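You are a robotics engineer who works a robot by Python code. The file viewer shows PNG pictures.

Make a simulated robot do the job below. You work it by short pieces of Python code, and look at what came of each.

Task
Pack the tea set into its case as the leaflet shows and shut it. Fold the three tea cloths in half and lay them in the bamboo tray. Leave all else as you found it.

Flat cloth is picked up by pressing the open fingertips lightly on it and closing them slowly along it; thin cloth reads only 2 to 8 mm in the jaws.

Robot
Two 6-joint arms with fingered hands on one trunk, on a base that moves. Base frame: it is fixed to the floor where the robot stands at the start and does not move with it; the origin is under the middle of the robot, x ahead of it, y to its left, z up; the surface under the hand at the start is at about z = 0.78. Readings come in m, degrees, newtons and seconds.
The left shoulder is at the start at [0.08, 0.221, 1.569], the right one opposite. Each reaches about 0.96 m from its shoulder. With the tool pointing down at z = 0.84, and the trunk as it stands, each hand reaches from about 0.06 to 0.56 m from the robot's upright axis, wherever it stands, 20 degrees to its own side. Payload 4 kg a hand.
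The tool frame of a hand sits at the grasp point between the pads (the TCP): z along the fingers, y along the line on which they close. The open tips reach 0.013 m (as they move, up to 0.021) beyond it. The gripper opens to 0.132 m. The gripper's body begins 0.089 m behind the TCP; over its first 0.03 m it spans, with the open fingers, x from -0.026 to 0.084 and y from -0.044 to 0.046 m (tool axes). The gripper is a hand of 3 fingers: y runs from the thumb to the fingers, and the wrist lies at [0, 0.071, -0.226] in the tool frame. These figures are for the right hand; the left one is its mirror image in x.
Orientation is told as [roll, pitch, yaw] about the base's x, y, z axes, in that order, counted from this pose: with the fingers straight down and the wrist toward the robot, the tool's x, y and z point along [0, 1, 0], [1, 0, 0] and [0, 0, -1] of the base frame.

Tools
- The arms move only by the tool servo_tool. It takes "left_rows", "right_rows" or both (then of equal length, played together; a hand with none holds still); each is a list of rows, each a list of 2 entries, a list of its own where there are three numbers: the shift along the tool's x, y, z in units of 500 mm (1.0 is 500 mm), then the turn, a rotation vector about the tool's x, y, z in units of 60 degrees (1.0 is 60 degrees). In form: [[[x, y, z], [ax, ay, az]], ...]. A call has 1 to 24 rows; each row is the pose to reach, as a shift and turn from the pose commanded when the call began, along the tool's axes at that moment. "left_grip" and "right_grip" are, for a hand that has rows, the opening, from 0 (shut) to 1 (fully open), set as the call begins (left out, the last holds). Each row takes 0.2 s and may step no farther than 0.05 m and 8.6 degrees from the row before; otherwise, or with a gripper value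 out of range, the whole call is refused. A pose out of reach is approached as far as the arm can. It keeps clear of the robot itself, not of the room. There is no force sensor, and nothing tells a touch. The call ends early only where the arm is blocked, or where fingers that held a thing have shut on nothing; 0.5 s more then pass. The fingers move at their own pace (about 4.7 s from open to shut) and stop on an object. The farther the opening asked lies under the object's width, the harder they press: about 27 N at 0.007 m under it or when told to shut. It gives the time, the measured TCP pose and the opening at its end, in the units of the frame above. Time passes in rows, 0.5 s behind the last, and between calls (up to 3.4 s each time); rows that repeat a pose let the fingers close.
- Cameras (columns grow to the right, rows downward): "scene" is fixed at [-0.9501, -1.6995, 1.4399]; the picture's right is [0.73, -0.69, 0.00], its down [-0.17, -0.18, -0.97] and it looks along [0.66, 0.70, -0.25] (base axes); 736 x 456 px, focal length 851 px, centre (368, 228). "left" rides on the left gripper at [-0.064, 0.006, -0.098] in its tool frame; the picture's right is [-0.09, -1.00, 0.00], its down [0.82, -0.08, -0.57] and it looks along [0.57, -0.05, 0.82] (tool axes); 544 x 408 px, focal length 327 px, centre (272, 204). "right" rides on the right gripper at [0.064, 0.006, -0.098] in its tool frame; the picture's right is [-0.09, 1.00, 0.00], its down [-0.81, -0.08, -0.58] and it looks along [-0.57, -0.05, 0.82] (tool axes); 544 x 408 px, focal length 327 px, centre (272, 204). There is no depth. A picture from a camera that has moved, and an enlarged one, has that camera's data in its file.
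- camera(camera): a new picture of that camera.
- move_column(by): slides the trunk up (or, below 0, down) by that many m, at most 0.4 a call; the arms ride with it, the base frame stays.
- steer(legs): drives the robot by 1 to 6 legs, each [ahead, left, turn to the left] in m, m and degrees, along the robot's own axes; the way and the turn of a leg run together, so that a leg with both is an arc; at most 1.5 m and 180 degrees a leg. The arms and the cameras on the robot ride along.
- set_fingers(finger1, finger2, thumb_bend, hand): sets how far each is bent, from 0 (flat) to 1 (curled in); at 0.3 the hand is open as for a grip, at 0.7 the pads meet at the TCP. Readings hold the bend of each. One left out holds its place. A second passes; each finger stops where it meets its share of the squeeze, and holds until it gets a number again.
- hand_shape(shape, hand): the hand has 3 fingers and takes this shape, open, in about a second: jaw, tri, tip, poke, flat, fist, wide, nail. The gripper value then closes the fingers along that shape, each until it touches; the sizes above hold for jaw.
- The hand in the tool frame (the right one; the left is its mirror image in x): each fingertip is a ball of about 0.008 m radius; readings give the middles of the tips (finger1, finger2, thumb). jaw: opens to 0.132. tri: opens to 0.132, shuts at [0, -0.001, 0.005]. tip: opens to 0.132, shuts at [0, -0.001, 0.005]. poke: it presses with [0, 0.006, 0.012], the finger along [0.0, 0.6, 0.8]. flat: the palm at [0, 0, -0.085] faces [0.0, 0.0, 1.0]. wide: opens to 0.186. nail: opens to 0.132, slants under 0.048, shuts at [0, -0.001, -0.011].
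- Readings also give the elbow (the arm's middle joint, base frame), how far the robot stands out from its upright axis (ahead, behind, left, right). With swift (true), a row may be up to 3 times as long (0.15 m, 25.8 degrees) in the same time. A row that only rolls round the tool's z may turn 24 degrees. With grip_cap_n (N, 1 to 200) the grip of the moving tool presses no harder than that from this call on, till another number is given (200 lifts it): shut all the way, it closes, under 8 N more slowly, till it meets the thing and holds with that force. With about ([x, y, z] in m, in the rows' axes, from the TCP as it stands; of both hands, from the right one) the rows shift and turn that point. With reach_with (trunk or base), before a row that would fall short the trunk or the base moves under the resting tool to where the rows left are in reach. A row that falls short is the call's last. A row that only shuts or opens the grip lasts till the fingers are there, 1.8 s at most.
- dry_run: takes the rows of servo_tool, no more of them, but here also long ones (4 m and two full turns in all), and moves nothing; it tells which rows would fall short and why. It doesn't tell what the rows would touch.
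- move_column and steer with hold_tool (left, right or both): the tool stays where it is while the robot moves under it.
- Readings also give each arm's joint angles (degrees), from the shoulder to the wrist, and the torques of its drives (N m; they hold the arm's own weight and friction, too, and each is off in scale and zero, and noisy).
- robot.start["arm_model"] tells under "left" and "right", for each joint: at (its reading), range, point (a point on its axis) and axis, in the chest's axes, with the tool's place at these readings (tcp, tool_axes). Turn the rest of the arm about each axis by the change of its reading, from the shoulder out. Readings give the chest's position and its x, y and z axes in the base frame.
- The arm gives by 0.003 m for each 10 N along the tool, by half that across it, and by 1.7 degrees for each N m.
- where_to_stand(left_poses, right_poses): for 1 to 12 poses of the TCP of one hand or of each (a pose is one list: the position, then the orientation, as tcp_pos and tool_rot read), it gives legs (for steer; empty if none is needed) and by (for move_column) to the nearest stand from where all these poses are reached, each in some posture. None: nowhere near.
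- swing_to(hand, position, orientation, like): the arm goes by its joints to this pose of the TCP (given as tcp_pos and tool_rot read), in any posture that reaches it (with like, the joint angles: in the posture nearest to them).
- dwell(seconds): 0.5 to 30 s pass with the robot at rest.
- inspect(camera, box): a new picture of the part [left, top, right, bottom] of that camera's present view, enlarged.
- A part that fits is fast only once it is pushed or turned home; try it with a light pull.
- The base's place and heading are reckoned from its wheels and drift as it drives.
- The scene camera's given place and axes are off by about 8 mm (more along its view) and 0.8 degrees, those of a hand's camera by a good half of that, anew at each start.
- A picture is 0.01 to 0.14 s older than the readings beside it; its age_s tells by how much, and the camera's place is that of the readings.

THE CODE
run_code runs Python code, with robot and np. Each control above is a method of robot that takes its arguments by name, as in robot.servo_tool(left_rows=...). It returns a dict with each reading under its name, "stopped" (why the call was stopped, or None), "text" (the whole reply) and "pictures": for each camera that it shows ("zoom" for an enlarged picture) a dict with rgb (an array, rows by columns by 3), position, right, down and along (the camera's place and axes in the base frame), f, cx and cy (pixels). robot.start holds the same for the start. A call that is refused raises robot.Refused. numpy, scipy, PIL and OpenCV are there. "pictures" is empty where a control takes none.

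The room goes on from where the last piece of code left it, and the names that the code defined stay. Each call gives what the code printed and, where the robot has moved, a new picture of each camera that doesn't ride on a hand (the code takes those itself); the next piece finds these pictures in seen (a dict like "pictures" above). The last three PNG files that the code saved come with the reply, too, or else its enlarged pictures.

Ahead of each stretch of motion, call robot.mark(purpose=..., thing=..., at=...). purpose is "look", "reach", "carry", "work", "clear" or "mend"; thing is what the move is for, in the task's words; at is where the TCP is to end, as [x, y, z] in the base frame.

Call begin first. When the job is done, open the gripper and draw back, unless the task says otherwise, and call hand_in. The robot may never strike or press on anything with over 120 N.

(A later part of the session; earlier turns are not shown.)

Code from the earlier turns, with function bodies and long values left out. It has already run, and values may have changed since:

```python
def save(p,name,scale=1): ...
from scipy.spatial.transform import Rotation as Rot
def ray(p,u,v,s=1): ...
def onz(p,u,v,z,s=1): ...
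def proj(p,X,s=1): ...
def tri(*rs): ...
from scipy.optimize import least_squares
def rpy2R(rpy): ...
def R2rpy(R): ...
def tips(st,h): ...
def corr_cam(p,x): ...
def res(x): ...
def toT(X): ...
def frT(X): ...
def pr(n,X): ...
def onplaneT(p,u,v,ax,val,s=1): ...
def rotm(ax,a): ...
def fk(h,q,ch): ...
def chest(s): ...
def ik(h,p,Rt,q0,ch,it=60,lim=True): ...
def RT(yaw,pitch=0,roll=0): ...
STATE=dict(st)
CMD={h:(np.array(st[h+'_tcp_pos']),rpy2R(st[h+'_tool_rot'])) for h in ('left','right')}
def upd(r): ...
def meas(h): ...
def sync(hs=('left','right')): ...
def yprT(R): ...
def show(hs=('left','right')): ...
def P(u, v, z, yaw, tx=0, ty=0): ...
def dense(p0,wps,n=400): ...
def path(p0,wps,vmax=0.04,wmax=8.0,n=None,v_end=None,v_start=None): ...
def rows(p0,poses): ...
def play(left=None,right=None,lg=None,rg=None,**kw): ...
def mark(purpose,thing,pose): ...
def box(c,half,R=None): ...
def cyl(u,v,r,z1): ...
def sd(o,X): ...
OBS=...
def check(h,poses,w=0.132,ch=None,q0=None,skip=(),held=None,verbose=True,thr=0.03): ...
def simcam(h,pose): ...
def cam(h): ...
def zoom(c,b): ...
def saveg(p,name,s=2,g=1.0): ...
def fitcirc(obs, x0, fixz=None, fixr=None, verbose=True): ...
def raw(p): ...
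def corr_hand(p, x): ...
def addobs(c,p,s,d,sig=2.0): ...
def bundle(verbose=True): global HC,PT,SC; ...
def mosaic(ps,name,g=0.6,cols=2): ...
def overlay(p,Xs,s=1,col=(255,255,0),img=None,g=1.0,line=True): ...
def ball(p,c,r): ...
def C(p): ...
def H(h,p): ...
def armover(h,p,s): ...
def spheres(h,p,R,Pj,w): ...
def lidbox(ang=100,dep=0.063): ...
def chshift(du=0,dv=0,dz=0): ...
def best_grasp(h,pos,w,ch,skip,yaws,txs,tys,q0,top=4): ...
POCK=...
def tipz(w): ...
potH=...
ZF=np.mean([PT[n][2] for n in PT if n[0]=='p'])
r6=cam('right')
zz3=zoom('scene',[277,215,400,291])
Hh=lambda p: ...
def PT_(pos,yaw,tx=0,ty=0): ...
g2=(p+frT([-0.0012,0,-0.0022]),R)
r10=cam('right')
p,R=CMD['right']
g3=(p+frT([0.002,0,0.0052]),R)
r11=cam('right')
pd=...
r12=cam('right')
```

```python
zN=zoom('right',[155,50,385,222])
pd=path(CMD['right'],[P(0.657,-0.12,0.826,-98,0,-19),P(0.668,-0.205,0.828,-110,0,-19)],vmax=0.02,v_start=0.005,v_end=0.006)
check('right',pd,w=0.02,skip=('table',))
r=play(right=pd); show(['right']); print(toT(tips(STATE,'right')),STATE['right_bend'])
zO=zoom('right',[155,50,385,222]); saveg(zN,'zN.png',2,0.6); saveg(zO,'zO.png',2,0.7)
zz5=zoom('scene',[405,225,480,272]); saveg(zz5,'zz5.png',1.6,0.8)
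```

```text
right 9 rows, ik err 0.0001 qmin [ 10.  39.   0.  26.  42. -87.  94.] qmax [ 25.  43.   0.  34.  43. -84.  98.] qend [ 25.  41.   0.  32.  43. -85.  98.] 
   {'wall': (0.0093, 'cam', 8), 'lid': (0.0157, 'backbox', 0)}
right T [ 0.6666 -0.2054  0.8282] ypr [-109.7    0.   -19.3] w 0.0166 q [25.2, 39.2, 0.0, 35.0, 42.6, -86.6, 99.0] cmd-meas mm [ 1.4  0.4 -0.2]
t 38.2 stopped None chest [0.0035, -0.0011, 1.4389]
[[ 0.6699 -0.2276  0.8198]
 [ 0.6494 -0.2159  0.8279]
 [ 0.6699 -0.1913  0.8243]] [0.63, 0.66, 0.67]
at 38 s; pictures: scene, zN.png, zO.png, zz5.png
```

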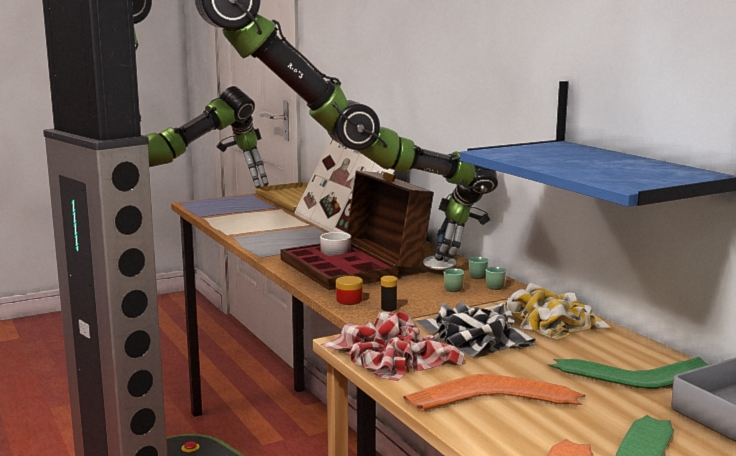

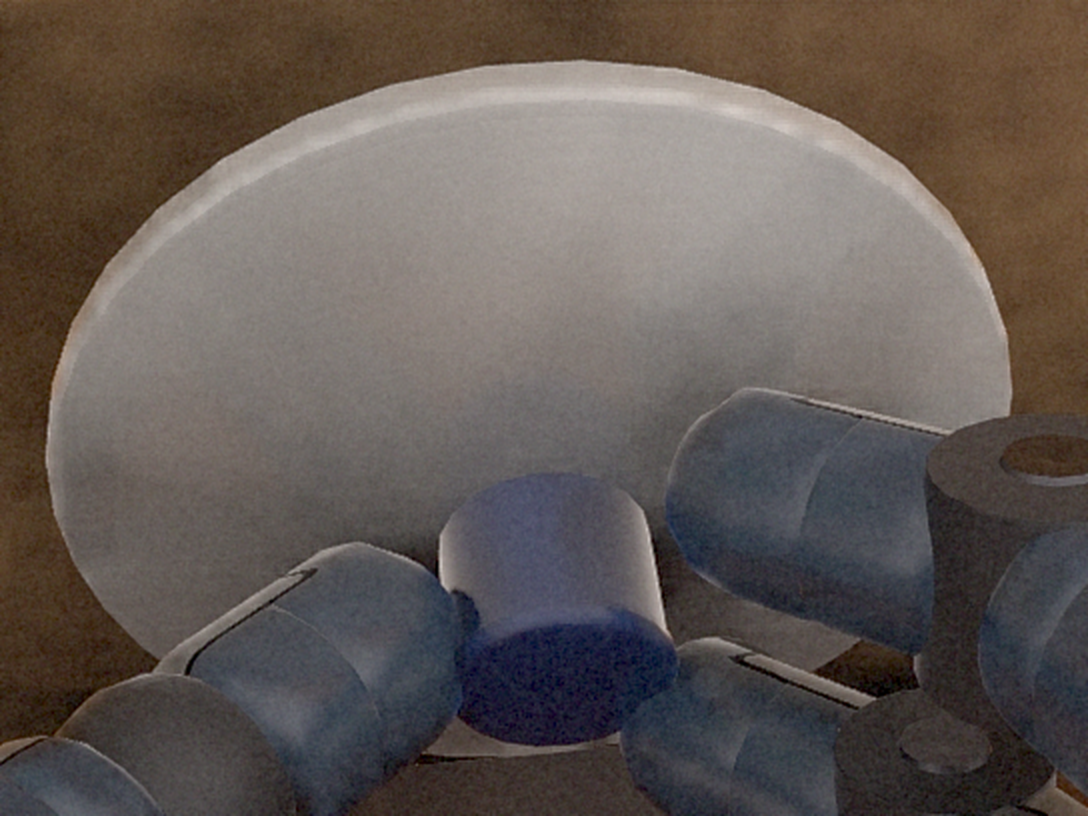

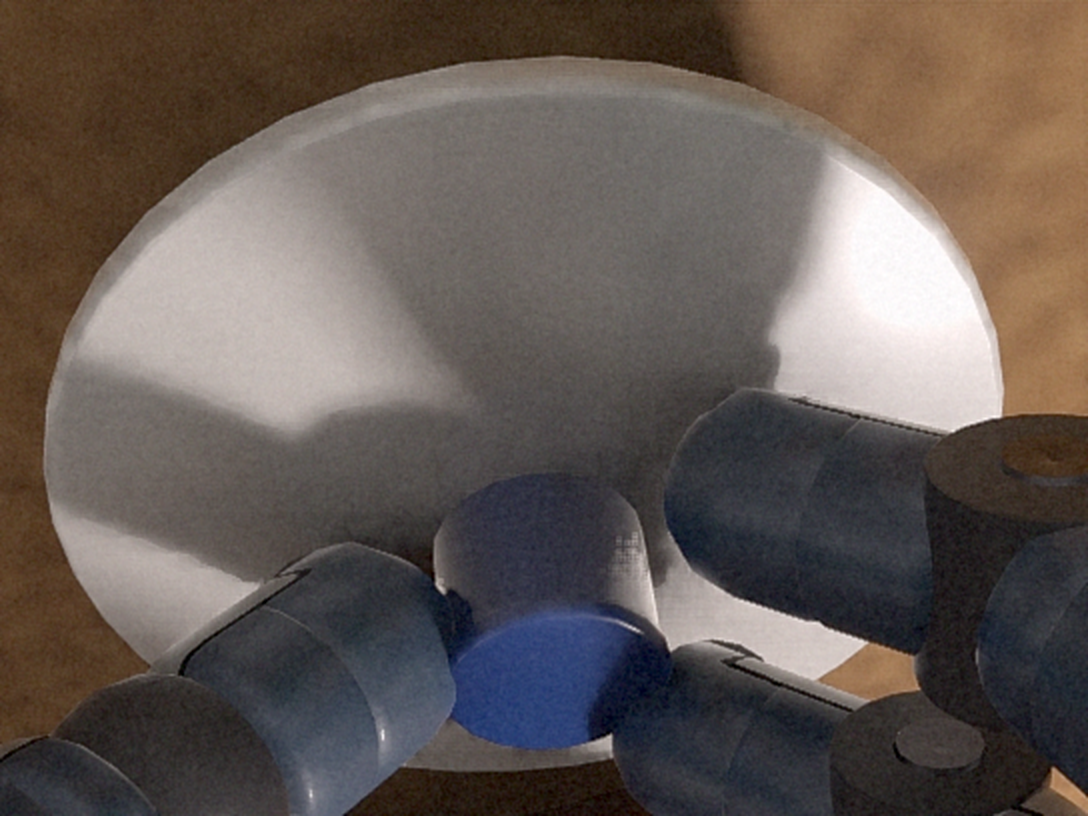

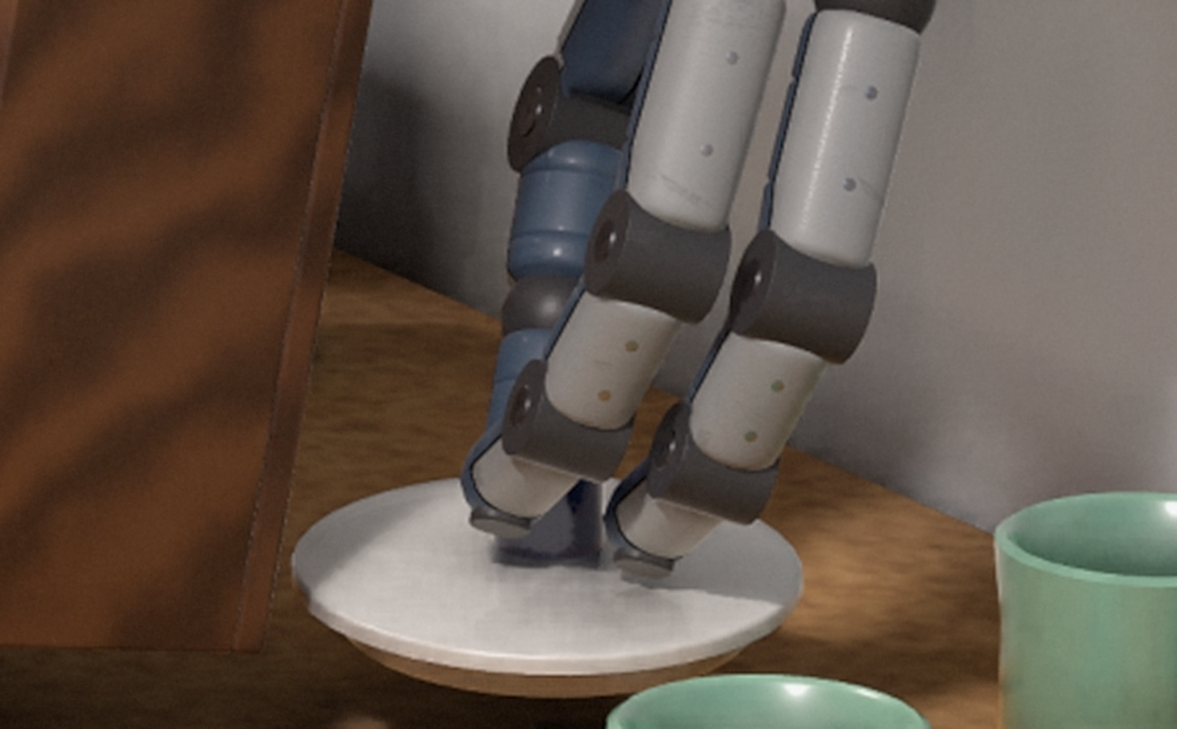

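```python
def fitcirc3(obs,x0,r):
    def circ(x):
        a=np.linspace(0,2*np.pi,720); Rm=Rot.from_rotvec([x[3],x[4],0]).as_matrix()
        return frT(x[:3]+np.c_[r*np.cos(a),r*np.sin(a),0*a]@Rm.T)
    def res(x):
        Cc=circ(x); out=[]
        for p,pts,s in obs:
            E=proj(p,Cc,s); cen=proj(p,frT(x[:3]),s); dist=(frT(x[:3])-p['position'])@p['along']
            for q in pts:
                q=np.array(q,float); A=E[:-1];B=E[1:]; t=np.clip(((q-A)*(B-A)).sum(1)/((B-A)**2).sum(1),0,1); N=A+t[:,None]*(B-A)
                d=np.linalg.norm(N-q,axis=1); j=d.argmin(); out.append(np.sign((q-N[j])@(N[j]-cen))*d[j]/(p['f']*s)*dist*1000)
        return out+list(1e-2*x[3:])
    f=least_squares(res,np.r_[x0[:3],0.001,0.001],x_scale=[.001,.001,.001,.02,.02]); print(f.x[:3],'tilt',np.degrees(f.x[3:]),'rms',np.sqrt(np.mean(f.fun**2))); return f.x
lidO=[(46,450),(85,335),(160,228),(300,138),(550,88),(790,120),(920,205),(1001,380),(85,585),(140,660),(510,771),(850,660)]
lidS=[(293,560),(330,515),(440,481),(760,524),(802,575),(770,612),(680,648),(540,660),(400,642),(320,605)]
a=fitcirc3([(Hh(zO),lidO,2)],[0.663,-0.205,0.808],0.0409)
b=fitcirc3([(C(zz5),lidS,1.6),(Hh(zO),lidO,2)],[0.663,-0.205,0.808],0.0409)
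x,R=meas('right')
lid_in=R.T@(frT(b[:3])-x); nrm=R.T@frT(Rot.from_rotvec([b[3],b[4],0]).apply([0,0,1])); print('lid centre in tool',lid_in,'normal',nrm, np.degrees(np.arctan2(nrm[0],-nrm[2])),np.degrees(np.arctan2(nrm[1],-nrm[2])))
pot_in=fitcirc([(C(zz3),[(388,193),(420,169),(525,155),(630,168),(665,191),(630,216),(525,231),(425,219)],1.5)],[0.483,0.013,0.845,0.04],fixz=0.8453)
fitcirc([(Hh(r6),potH,2)],[0.483,0.013,0.845,0.04],fixr=0.0398)
```

```text
[ 0.6625 -0.2059  0.8069] tilt [ 3.4849 -2.201 ] rms 0.23116295706058673
[ 0.6633 -0.2062  0.8083] tilt [ 2.9265 -2.6067] rms 0.3899806830090959
lid centre in tool [0.0039 0.0019 0.0198] normal [-0.3539  0.0634 -0.9331] -20.76763927821088 3.8861546609257105
[0.4804 0.0078 0.8453 0.0401] rms mm 0.18
[0.4828 0.0127 0.8431 0.0398] rms mm 0.21
at 38 s; pictures: none, as the robot has not moved
```

```python
def level_pose(c,yaw,obj_in,n):
    R=RT(yaw); a=R@n; v=np.cross(a,[0,0,1]); R=Rot.from_rotvec(v/np.linalg.norm(v)*np.arccos(a[2]/np.linalg.norm(a))).as_matrix()@R
    return (frT(c)-R@obj_in,R)
sync(['right'])
hov=level_pose([0.4828,0.0127,0.868],-144,lid_in,nrm)
carry=[P(0.664,-0.222,0.862,-115,0,-19),P(0.645,-0.275,0.895,-122,0,-19),P(0.56,-0.295,0.91,-128,0,-19),P(0.485,-0.24,0.915,-134,0,-19),level_pose([0.465,-0.10,0.892],-140,lid_in,nrm),hov]
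pc=path(CMD['right'],carry,vmax=0.028,v_start=0.005,v_end=0.006)
OBS['black']=cyl(0.42,-0.364,0.018,0.862)
check('right',pc,w=0.02,skip=('table',))
def discclear(ps):
    a=np.linspace(0,2*np.pi,24); best={}
    for p,R in ps:
        c=toT(p+R@lid_in); X=np.vstack([c+np.c_[0.041*np.cos(a),0.041*np.sin(a),-0.002+0*a],c+np.c_[0.034*np.cos(a),0.034*np.sin(a),-0.011+0*a]])
        for n,o in OBS.items(): best[n]=min(best.get(n,9),sd(o,X).min())
    print({n:round(v,3) for n,v in best.items() if v<0.03})
discclear(pc)
print(robot.dry_run(right_rows=rows(CMD['right'],pc))['text'])
```

```text
right 22 rows, ik err 0.0002 qmin [  -2.   -5.    0.   37.   29. -105.  101.] qmax [ 41.  39.   0. 112.  45. -73. 167.] qend [ -2.  -1.   0. 104.  29. -73. 167.] 
   {'wall': (0.0113, 'cam', 0), 'lid': (0.0032, 'cam', 21), 'pot': (0.0261, 'finger', 21), 'catch': (0.016, 'cam', 20)}
{'table': np.float64(0.028), 'lid': np.float64(0.011), 'pot': np.float64(0.012), 'c2': np.float64(0.027)}
every row is in reach
right fingertips at the last pose, as now bent (base frame): [[0.46, -0.13, 0.88], [0.457, -0.107, 0.887], [0.488, -0.107, 0.882]]
at 38 s; pictures: scene
```

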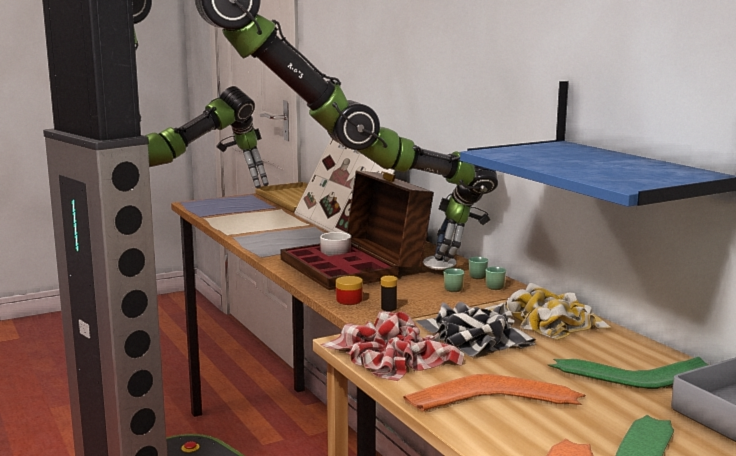

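```python
hov=level_pose([0.4818,0.0127,0.866],-145,lid_in,nrm)
carry[-1]=hov; carry[-2]=level_pose([0.458,-0.10,0.888],-141,lid_in,nrm)
pc=path(CMD['right'],carry,vmax=0.028,v_start=0.005,v_end=0.006)
check('right',pc,w=0.02,skip=('table',)); discclear(pc)
r=play(right=pc); show(['right']); print(STATE['right_bend'])
r13=cam('right'); saveg(r13,'r13.png',2,0.7)
zO2=zoom('right',[155,50,385,222]); saveg(zO2,'zO2.png',2,0.7)
zz6=zoom('scene',[300,212,375,259]); saveg(zz6,'zz6.png',1.6,0.8)
```

```text
right 22 rows, ik err 0.0002 qmin [  -2.   -6.    0.   37.   28. -105.  101.] qmax [ 41.  39.   0. 113.  45. -73. 168.] qend [ -2.  -2.   0. 104.  28. -73. 168.] 
   {'wall': (0.0114, 'cam', 0), 'lid': (0.0053, 'cam', 21), 'pot': (0.0241, 'finger', 21), 'catch': (0.0196, 'cam', 21)}
{'table': np.float64(0.028), 'lid': np.float64(0.011), 'pot': np.float64(0.01), 'c2': np.float64(0.027)}
right T [0.4871 0.0128 0.8847] ypr [-144.5   -3.9  -20.7] w 0.0166 q [-2.0, -1.9, 0.0, 104.6, 27.8, -72.6, 168.4] cmd-meas mm [-0.8 -0.9  1. ]
t 43.9 stopped None chest [0.0023, 0.0, 1.4389]
[0.63, 0.66, 0.67]
at 44 s; pictures: scene, r13.png, zO2.png, zz6.png
```

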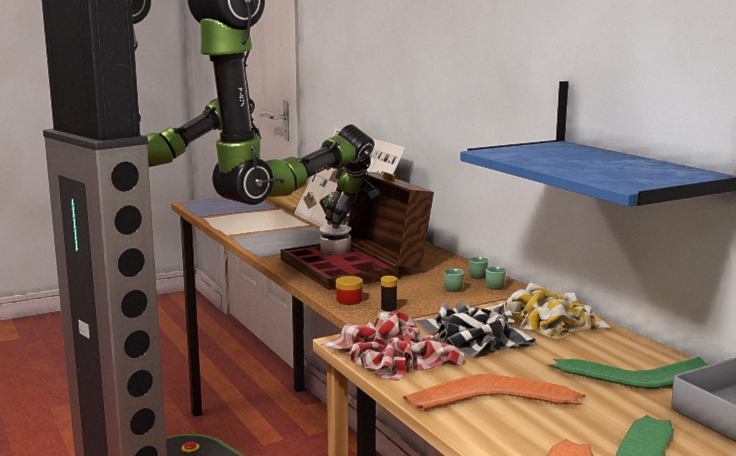

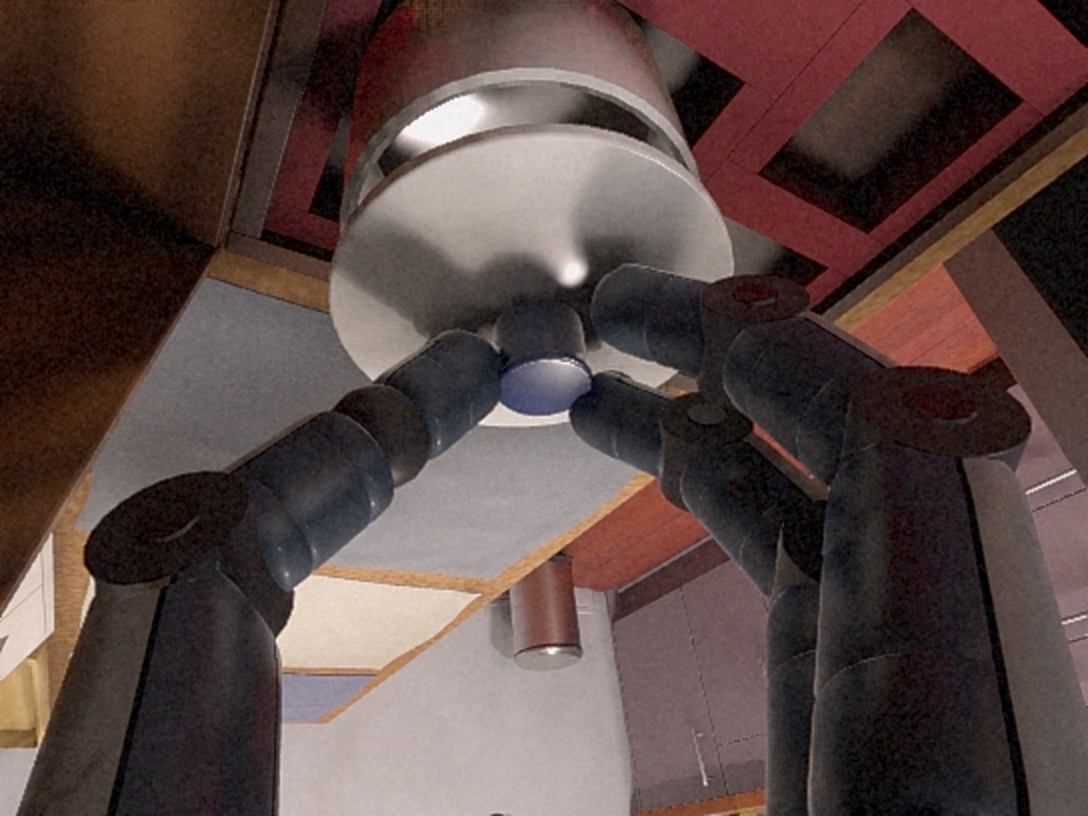

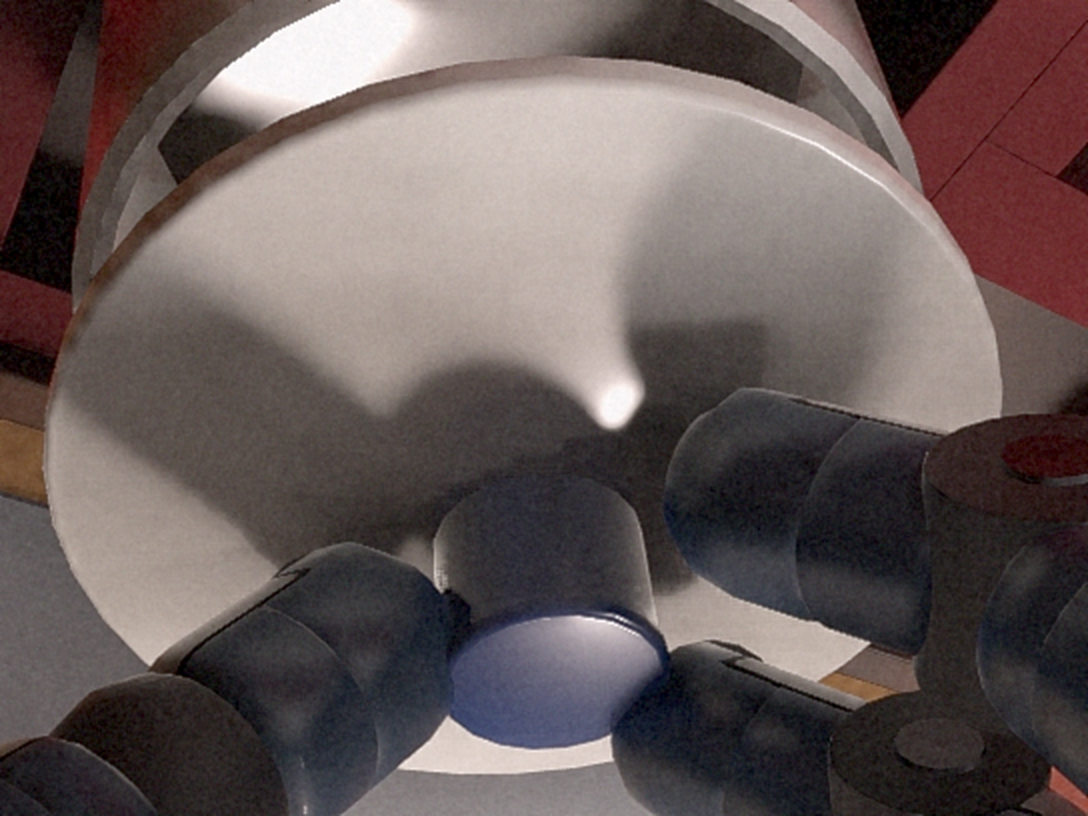

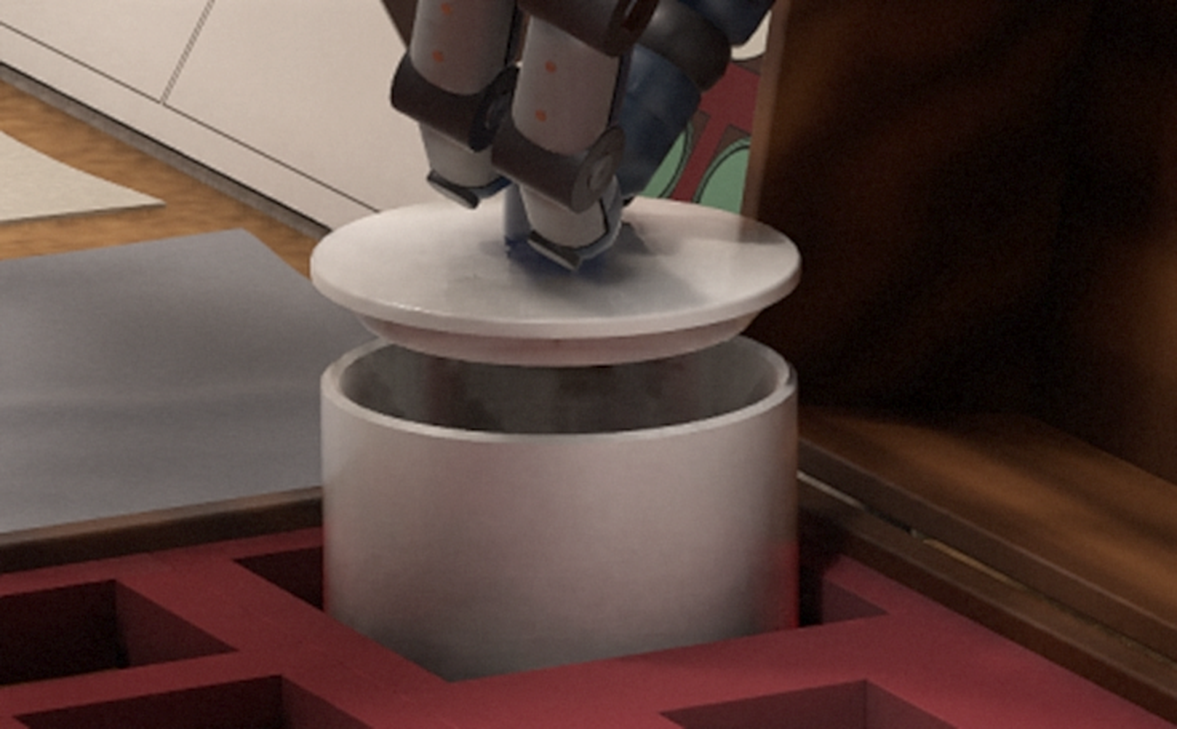

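```python
potS3=[(321,386),(345,356),(770,351),(797,382),(760,414),(670,436),(550,443),(430,433),(350,410)]
potR3=[(340,225),(352,175),(390,120),(460,80),(535,67),(610,80),(665,117),(697,170)]
pot_in=fitcirc([(C(zz6),potS3,1.6),(Hh(r13),potR3,2)],[0.483,0.013,0.844,0.04],fixr=0.0398)
lidS2=[(311,262),(340,226),(430,202),(700,205),(770,228),(801,262),(765,296),(680,316),(550,324),(420,314),(340,292)]
b=fitcirc3([(C(zz6),lidS2,1.6),(Hh(zO2),lidO,2)],[0.482,0.013,0.865],0.0409)
```

```text
[0.483  0.013  0.8433 0.0398] rms mm 0.22
[0.4823 0.0135 0.8643] tilt [ 0.6451 -0.0153] rms 0.3107642550086731
at 44 s; pictures: none, as the robot has not moved
```

```python
sync(['right']); p,R=CMD['right']
dn=(p+frT([0.0007,-0.0005,-0.019]),R)
r=play(right=path(CMD['right'],[dn],vmax=0.006,v_end=0.002,n=5)); show(['right'])
zz6=zoom('scene',[300,212,375,259]); saveg(zz6,'zz6.png',1.6,0.8)
zT=zoom('scene',[328,268,408,318]); saveg(zT,'zT.png',1.6,0.8)
```

```text
right T [0.4879 0.012  0.866 ] ypr [-144.5   -3.9  -20.7] w 0.0166 q [-1.9, -2.0, 0.0, 101.6, 28.3, -69.9, 166.8] cmd-meas mm [-0.1  0.2 -0.3]
t 45.3 stopped None chest [0.0023, 0.0, 1.4389]
at 45 s; pictures: scene, zz6.png, zT.png
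```

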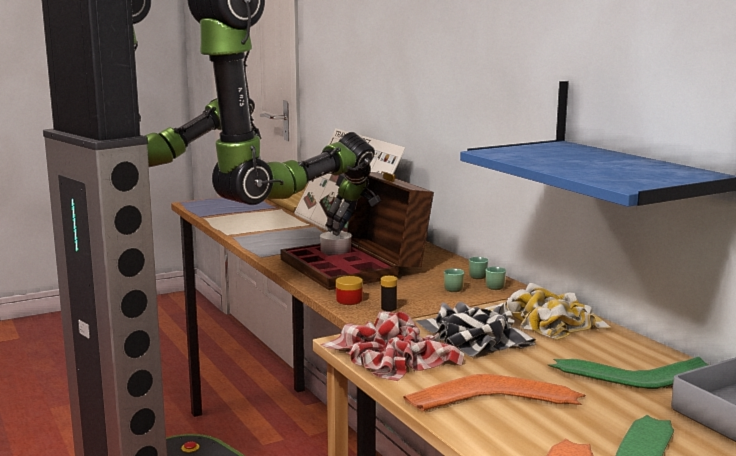

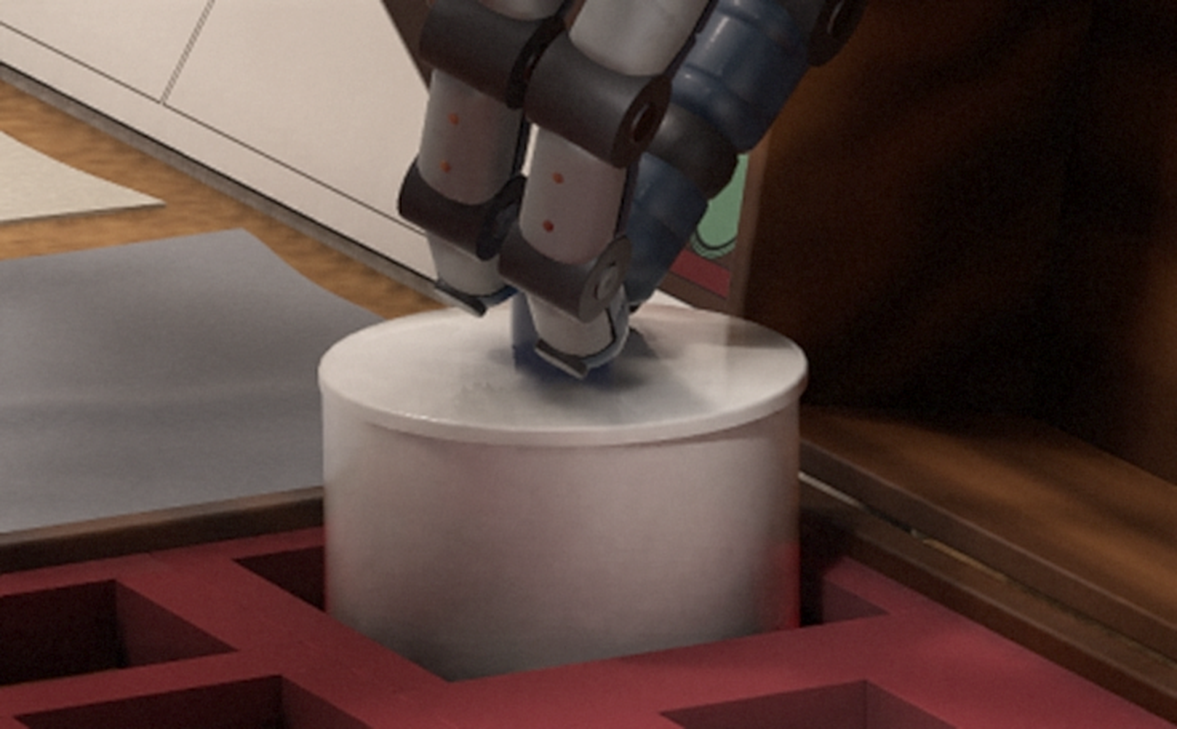

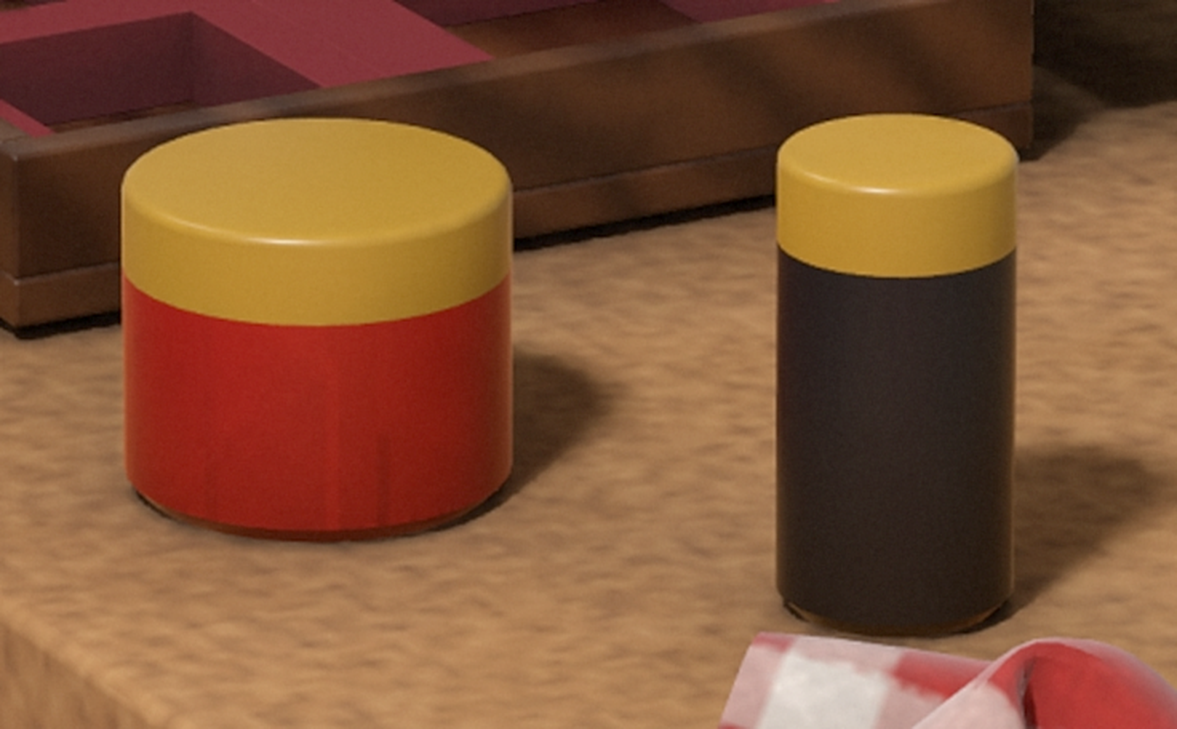

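```python
ZT=0.780
rb=fitcirc([(C(zT),[(127,472),(170,510),(240,526),(320,531),(410,522),(470,503),(511,468)],1.6)],[0.37,-0.276,0.783,0.029],fixz=0.783)
bb=fitcirc([(C(zT),[(777,588),(815,617),(895,628),(970,616),(1013,587)],1.6)],[0.42,-0.364,0.783,0.017],fixz=0.783)
redS=[(122,188),(200,134),(318,118),(440,134),(513,187),(440,233),(310,246),(190,230)]; blkS=[(777,157),(830,121),(897,114),(965,121),(1019,157),(965,187),(895,194),(830,187)]
print(onplaneT(C(zT),317,183,1,rb[1],1.6),onplaneT(C(zT),898,154,1,bb[1],1.6))
OBS['pot']=cyl(0.483,0.013,0.041,0.85); OBS['knob']=cyl(0.483,0.013,0.01,0.865)
OBS['red']=cyl(rb[0],rb[1],0.03,0.829); OBS['black']=cyl(bb[0],bb[1],0.018,0.852)
x=toT(CMD['right'][0]); R=CMD['right'][1]
YT=-130
wp=[(frT(x+[-0.003,-0.002,0.022]),R),P(0.44,-0.07,0.915,-138,0,-10),P(0.385,-0.21,0.91,YT,0,-2),P(rb[0],rb[1],0.868,YT)]
pc=path(CMD['right'],wp,vmax=0.04,v_start=0.008)
check('right',pc,w=0.06,skip=('table','knob'))
mark('clear','teapot lid',wp[0])
r=play(right=[CMD['right']],rg=0.30); print(STATE['right_width'],STATE['right_bend'])
mark('reach','red tea tin',P(rb[0],rb[1],0.818,YT))
r=play(right=pc,rg=0.64); show(['right'])
r14=cam('right'); saveg(r14,'r14.png',2,0.8)
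zz7=zoom('scene',[277,215,400,291]); saveg(zz7,'zz7.png',1.5,0.7)
```

```text
[ 0.3661 -0.2857  0.783   0.0299] rms mm 0.18
[ 0.4176 -0.3746  0.783   0.0179] rms mm 0.2
[ 0.3658 -0.2857  0.8288] [ 0.4172 -0.3746  0.8514]
right 12 rows, ik err 0.0002 qmin [ -2. -23.   0. 103.  27. -96.  97.] qmax [ 53.  -2.   0. 129.  40. -72. 167.] qend [ 53. -22.   0. 121.  40. -96.  97.] 
   {'lid': (0.0036, 'cam', 0), 'pot': (0.0113, 'thumb', 0), 'red': (0.0254, 'thumb', 11), 'catch': (0.0183, 'cam', 1)}
0.04 [0.58, 0.58, 0.58]
right T [ 0.383  -0.2167  0.907 ] ypr [-130.2    0.4   -1.9] w 0.0839 q [37.2, -23.9, 0.0, 128.8, 38.7, -91.5, 114.5] cmd-meas mm [-16.9 -69.  -39. ]
t 49.0 stopped None chest [0.0015, -0.0001, 1.4389]
at 49 s; pictures: scene, r14.png, zz7.png
```

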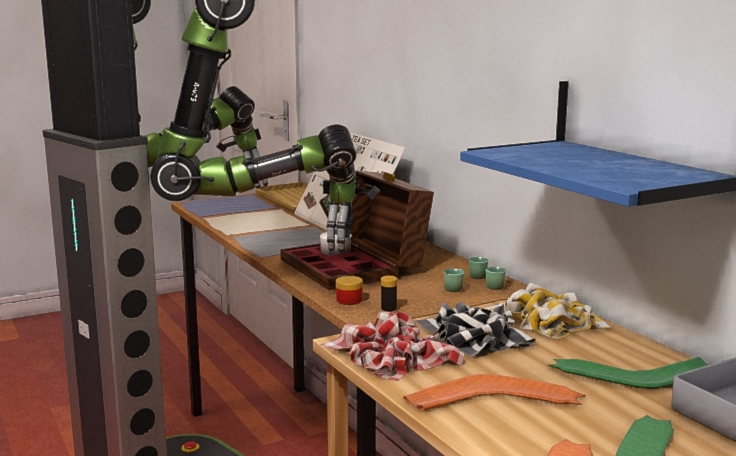

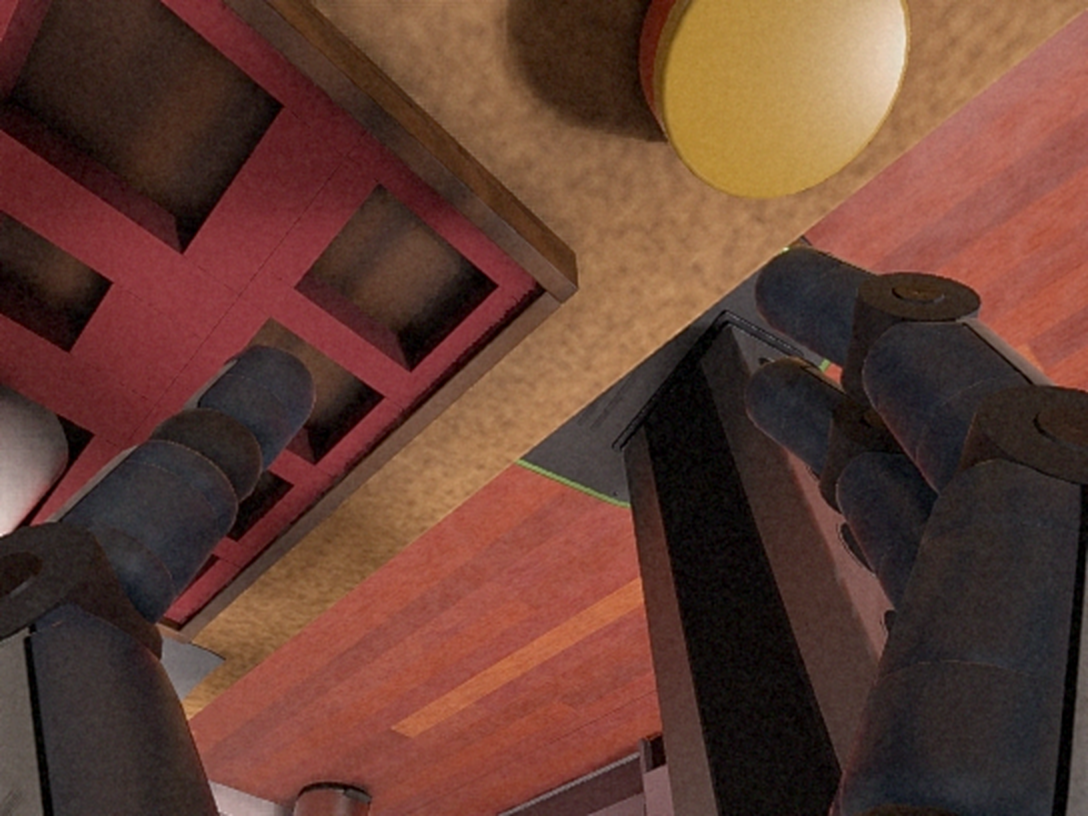

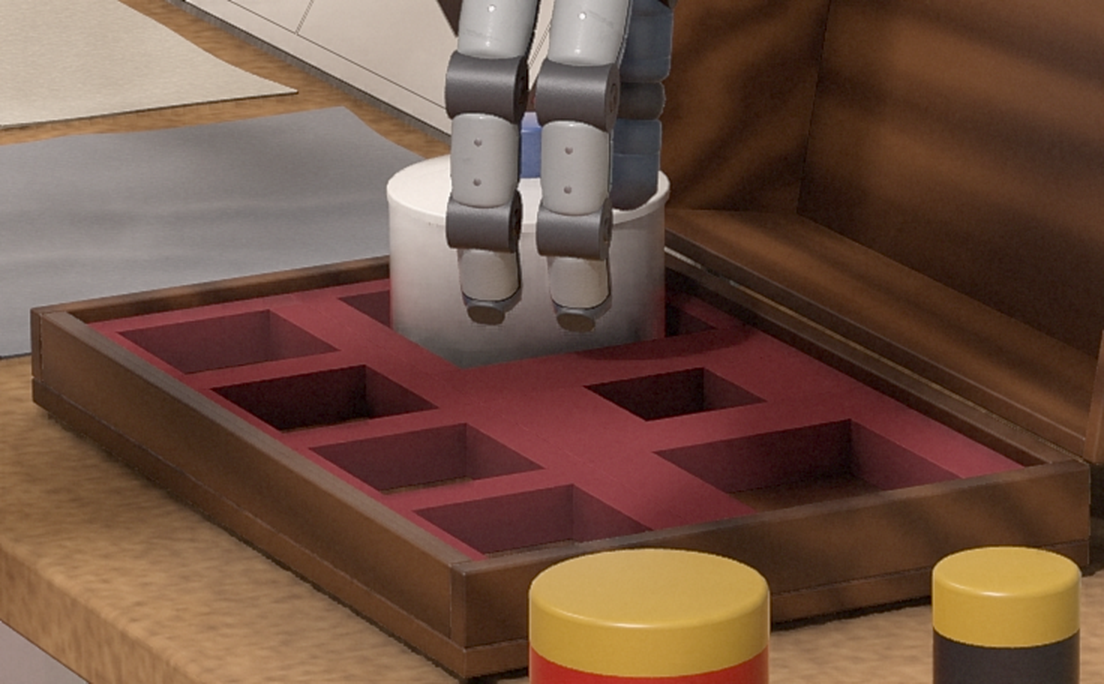

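```python
print(r['text'])
sync(['right'])
for yaw in (-130,-110,-90,-150):
    pc=path(CMD['right'],[P(rb[0],rb[1],0.868,yaw),P(rb[0],rb[1],0.818,yaw)])
    print(yaw,robot.dry_run(right_rows=rows(CMD['right'],pc))['text'].split('\n')[0])
```

```text
t: 49.0
left_tcp_pos: [0.4698, 0.2174, 0.9502]
left_tool_rot: [14.9, -0.1, -119.9]
left_width: 0.1318
left_shape: jaw
left_bend: [0.3, 0.3, 0.3]
left_fingertips: [[-0.0125, 0.0737, 0.0048], [0.0125, 0.0739, 0.0056], [0.0002, -0.0749, 0.005]]
left_joint angles: [-6.7, -9.1, 0.0, 123.4, -30.9, -84.7, -113.1]
left_joint torques: [1.8, 7.27, -0.71, 9.45, -0.2, 0.58, 0.15]
left_elbow: [0.058, 0.223, 1.063]
right_tcp_pos: [0.314, -0.3083, 0.907]
right_tool_rot: [-1.9, 0.4, -145.2]
right_width: 0.0839
right_shape: tip
right_bend: [0.45, 0.45, 0.45]
right_fingertips: [[0.011, 0.0502, 0.005], [-0.0117, 0.0501, 0.0051], [-0.0003, -0.0512, 0.0033]]
right_joint angles: [37.2, -23.9, 0.0, 128.8, 38.7, -91.5, 114.5]
right_joint torques: [1.31, 1.43, -0.19, 7.45, 0.51, 0.21, -0.2]
right_elbow: [-0.0129, -0.15, 1.081]
right hand out of reach, approached as far as the arm can: row 9 (row 9: the arm would meet the robot's body; short by 0.014 m and 1.0 degrees)
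right joints allow a turn about the tool's z of: [0.0, -30.0]
trunk travel left (down, up): [-0.691, 0.149]
robot x, y, heading: [-0.0027, 0.0023, -0.1]
stands out: [0.52, 0.29, 0.3, 0.42]
chest position: [0.0015, -0.0001, 1.4389]
chest axes: [[1.0, 0.0, -0.001], [0.0, 1.0, 0.0001], [0.001, -0.0001, 1.0]]
-130 every row is in reach
-110 every row is in reach
-90 right hand would fall short: row 5, 6 (row 5: joint 5 at its end (1 is at the shoulder); short by 0.013 m and 8.0 degrees; another posture of the arm reaches the last pose; with reach_with the robot looks for a place from which the rows are in reach)
-150 right hand would fall short: row 1, 2, 3, 4, 5, 6 (row 1: the arm would meet the robot's body; short by 0.013 m and 2.0 degrees; the last pose is in reach with the trunk moved by 0.1 m; with reach_with the robot looks for a place from which the rows are in reach)
at 49 s; pictures: scene
```

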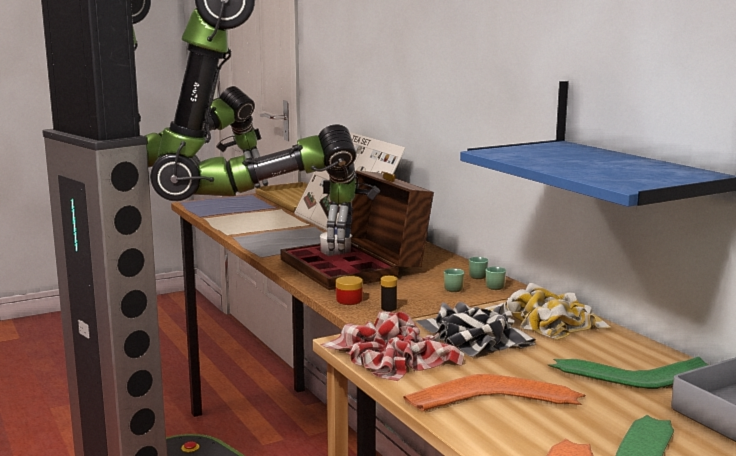

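```python
def play(left=None,right=None,lg=None,rg=None,dry=True,**kw):
    ps={h:list(x) for h,x in (('left',left),('right',right)) if x}
    N=max(len(x) for x in ps.values())
    for h in ps: ps[h]+= [ps[h][-1]]*(N-len(ps[h]))
    nch=int(np.ceil(N/24)); b=np.linspace(0,N,nch+1).round().astype(int)
    for k in range(nch):
        a={}
        for h in ps: a[h+'_rows']=rows(CMD[h],ps[h][b[k]:b[k+1]])
        if dry and N>1:
            t=robot.dry_run(**a)['text']
            if 'fall short' in t: raise RuntimeError('dry run (chunk %d): '%k+t)
        a.update(kw)
        for h in ps:
            g=lg if h=='left' else rg
            if g is not None and k==0: a[h+'_grip']=float(g)
        r=upd(robot.servo_tool(**a))
        if r['stopped'] or 'out of reach' in r['text']:
            print(r['text']); sync(ps.keys()); raise RuntimeError('stopped: %s'%r['stopped'])
        for h in ps: CMD[h]=ps[h][b[k+1]-1]
    return r
for n,uv in dict(redFR=(284,107),redFL=(181,254),blkFR=(113,282),blkFL=(69,352),p4BR=(379,183),p4FR=(499,286),p4FL=(413,373),p4BL=(293,288),p3BR=(271,317),p3FR=(385,397),p3FL=(315,465),potFR=(95,434)).items(): print(n,toT(onz(Hh(r14),*uv,ZF,2)))
redR=[(662,90),(672,40),(690,5),(907,5),(908,55),(880,130),(820,183),(760,198),(700,178),(672,135)]
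red=fitcirc([(Hh(r14),redR,2),(C(zT),redS,1.6)],[rb[0],rb[1],0.828,0.03])
red=fitcirc([(Hh(r14),redR,2)],[rb[0],rb[1],0.828,0.03],fixr=0.0297)
```

```text
redFR [ 0.4516 -0.1862  0.807 ]
redFL [ 0.452  -0.1241  0.807 ]
blkFR [ 0.4635 -0.099   0.807 ]
blkFL [ 0.4633 -0.061   0.807 ]
p4BR [ 0.4198 -0.1875  0.807 ]
p4FR [ 0.3711 -0.1875  0.807 ]
p4FL [ 0.3701 -0.1397  0.807 ]
p4BL [ 0.4197 -0.1389  0.807 ]
p3BR [ 0.4192 -0.124   0.807 ]
p3FR [ 0.371  -0.1237  0.807 ]
p3FL [ 0.371 -0.076  0.807]
potFR [ 0.4414 -0.0298  0.807 ]
[ 0.3653 -0.2869  0.8295  0.0296] rms mm 0.36
[ 0.3645 -0.2869  0.8278  0.0297] rms mm 0.21
at 49 s; pictures: none, as the robot has not moved
```

```python
POCK.update(red=(0.4833,-0.1549),black=(0.4829,-0.0791),p4=(0.3952,-0.1634),p3=(0.395,-0.0994),p2=(0.3946,-0.0357),p1=(0.3945,0.0285))
YT=-122; red=np.array([0.365,-0.2868,0.8295,0.0298])
gp=P(red[0],red[1],0.822,YT)
pc=path(CMD['right'],[P(red[0]+0.002,red[1]+0.008,0.868,YT-1),P(red[0],red[1],0.845,YT),gp],vmax=0.025,v_end=0.005)
OBS['red']=cyl(red[0],red[1],0.03,0.8295)
check('right',pc,w=0.084,skip=('table',))
r=play(right=pc); show(['right'])
r=play(right=[gp],rg=0.0,grip_cap_n=12); show(['right']); print(STATE['right_fingertips'],STATE['right_bend'])
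r15=cam('right'); saveg(r15,'r15.png',2,0.8)
```

```text
right 7 rows, ik err 0.0001 qmin [  41.  -23.    0.  112.   40. -100.   86.] qmax [ 53. -20.   0. 127.  41. -94. 111.] qend [ 53. -20.   0. 112.  40. -96.  86.] 
   {'case': (0.0297, 'thumb', 6), 'red': (0.0097, 'thumb', 6)}
right T [ 0.3645 -0.2872  0.8215] ypr [-122.1    0.1    0.1] w 0.0839 q [54.0, -20.8, 0.0, 112.5, 40.0, -95.6, 85.8] cmd-meas mm [0.5 0.4 0.5]
t 50.9 stopped None chest [0.0015, -0.0002, 1.4389]
right T [ 0.3645 -0.287   0.8214] ypr [-122.1    0.1    0.1] w 0.0526 q [53.9, -20.8, 0.0, 112.5, 40.0, -95.6, 85.8] cmd-meas mm [0.5 0.2 0.6]
t 52.7 stopped None chest [0.0015, -0.0002, 1.4388]
[[0.0122, 0.0352, 0.0048], [-0.0124, 0.0344, 0.0051], [0.0004, -0.035, 0.0047]] [0.54, 0.54, 0.54]
at 53 s; pictures: scene, r15.png
```

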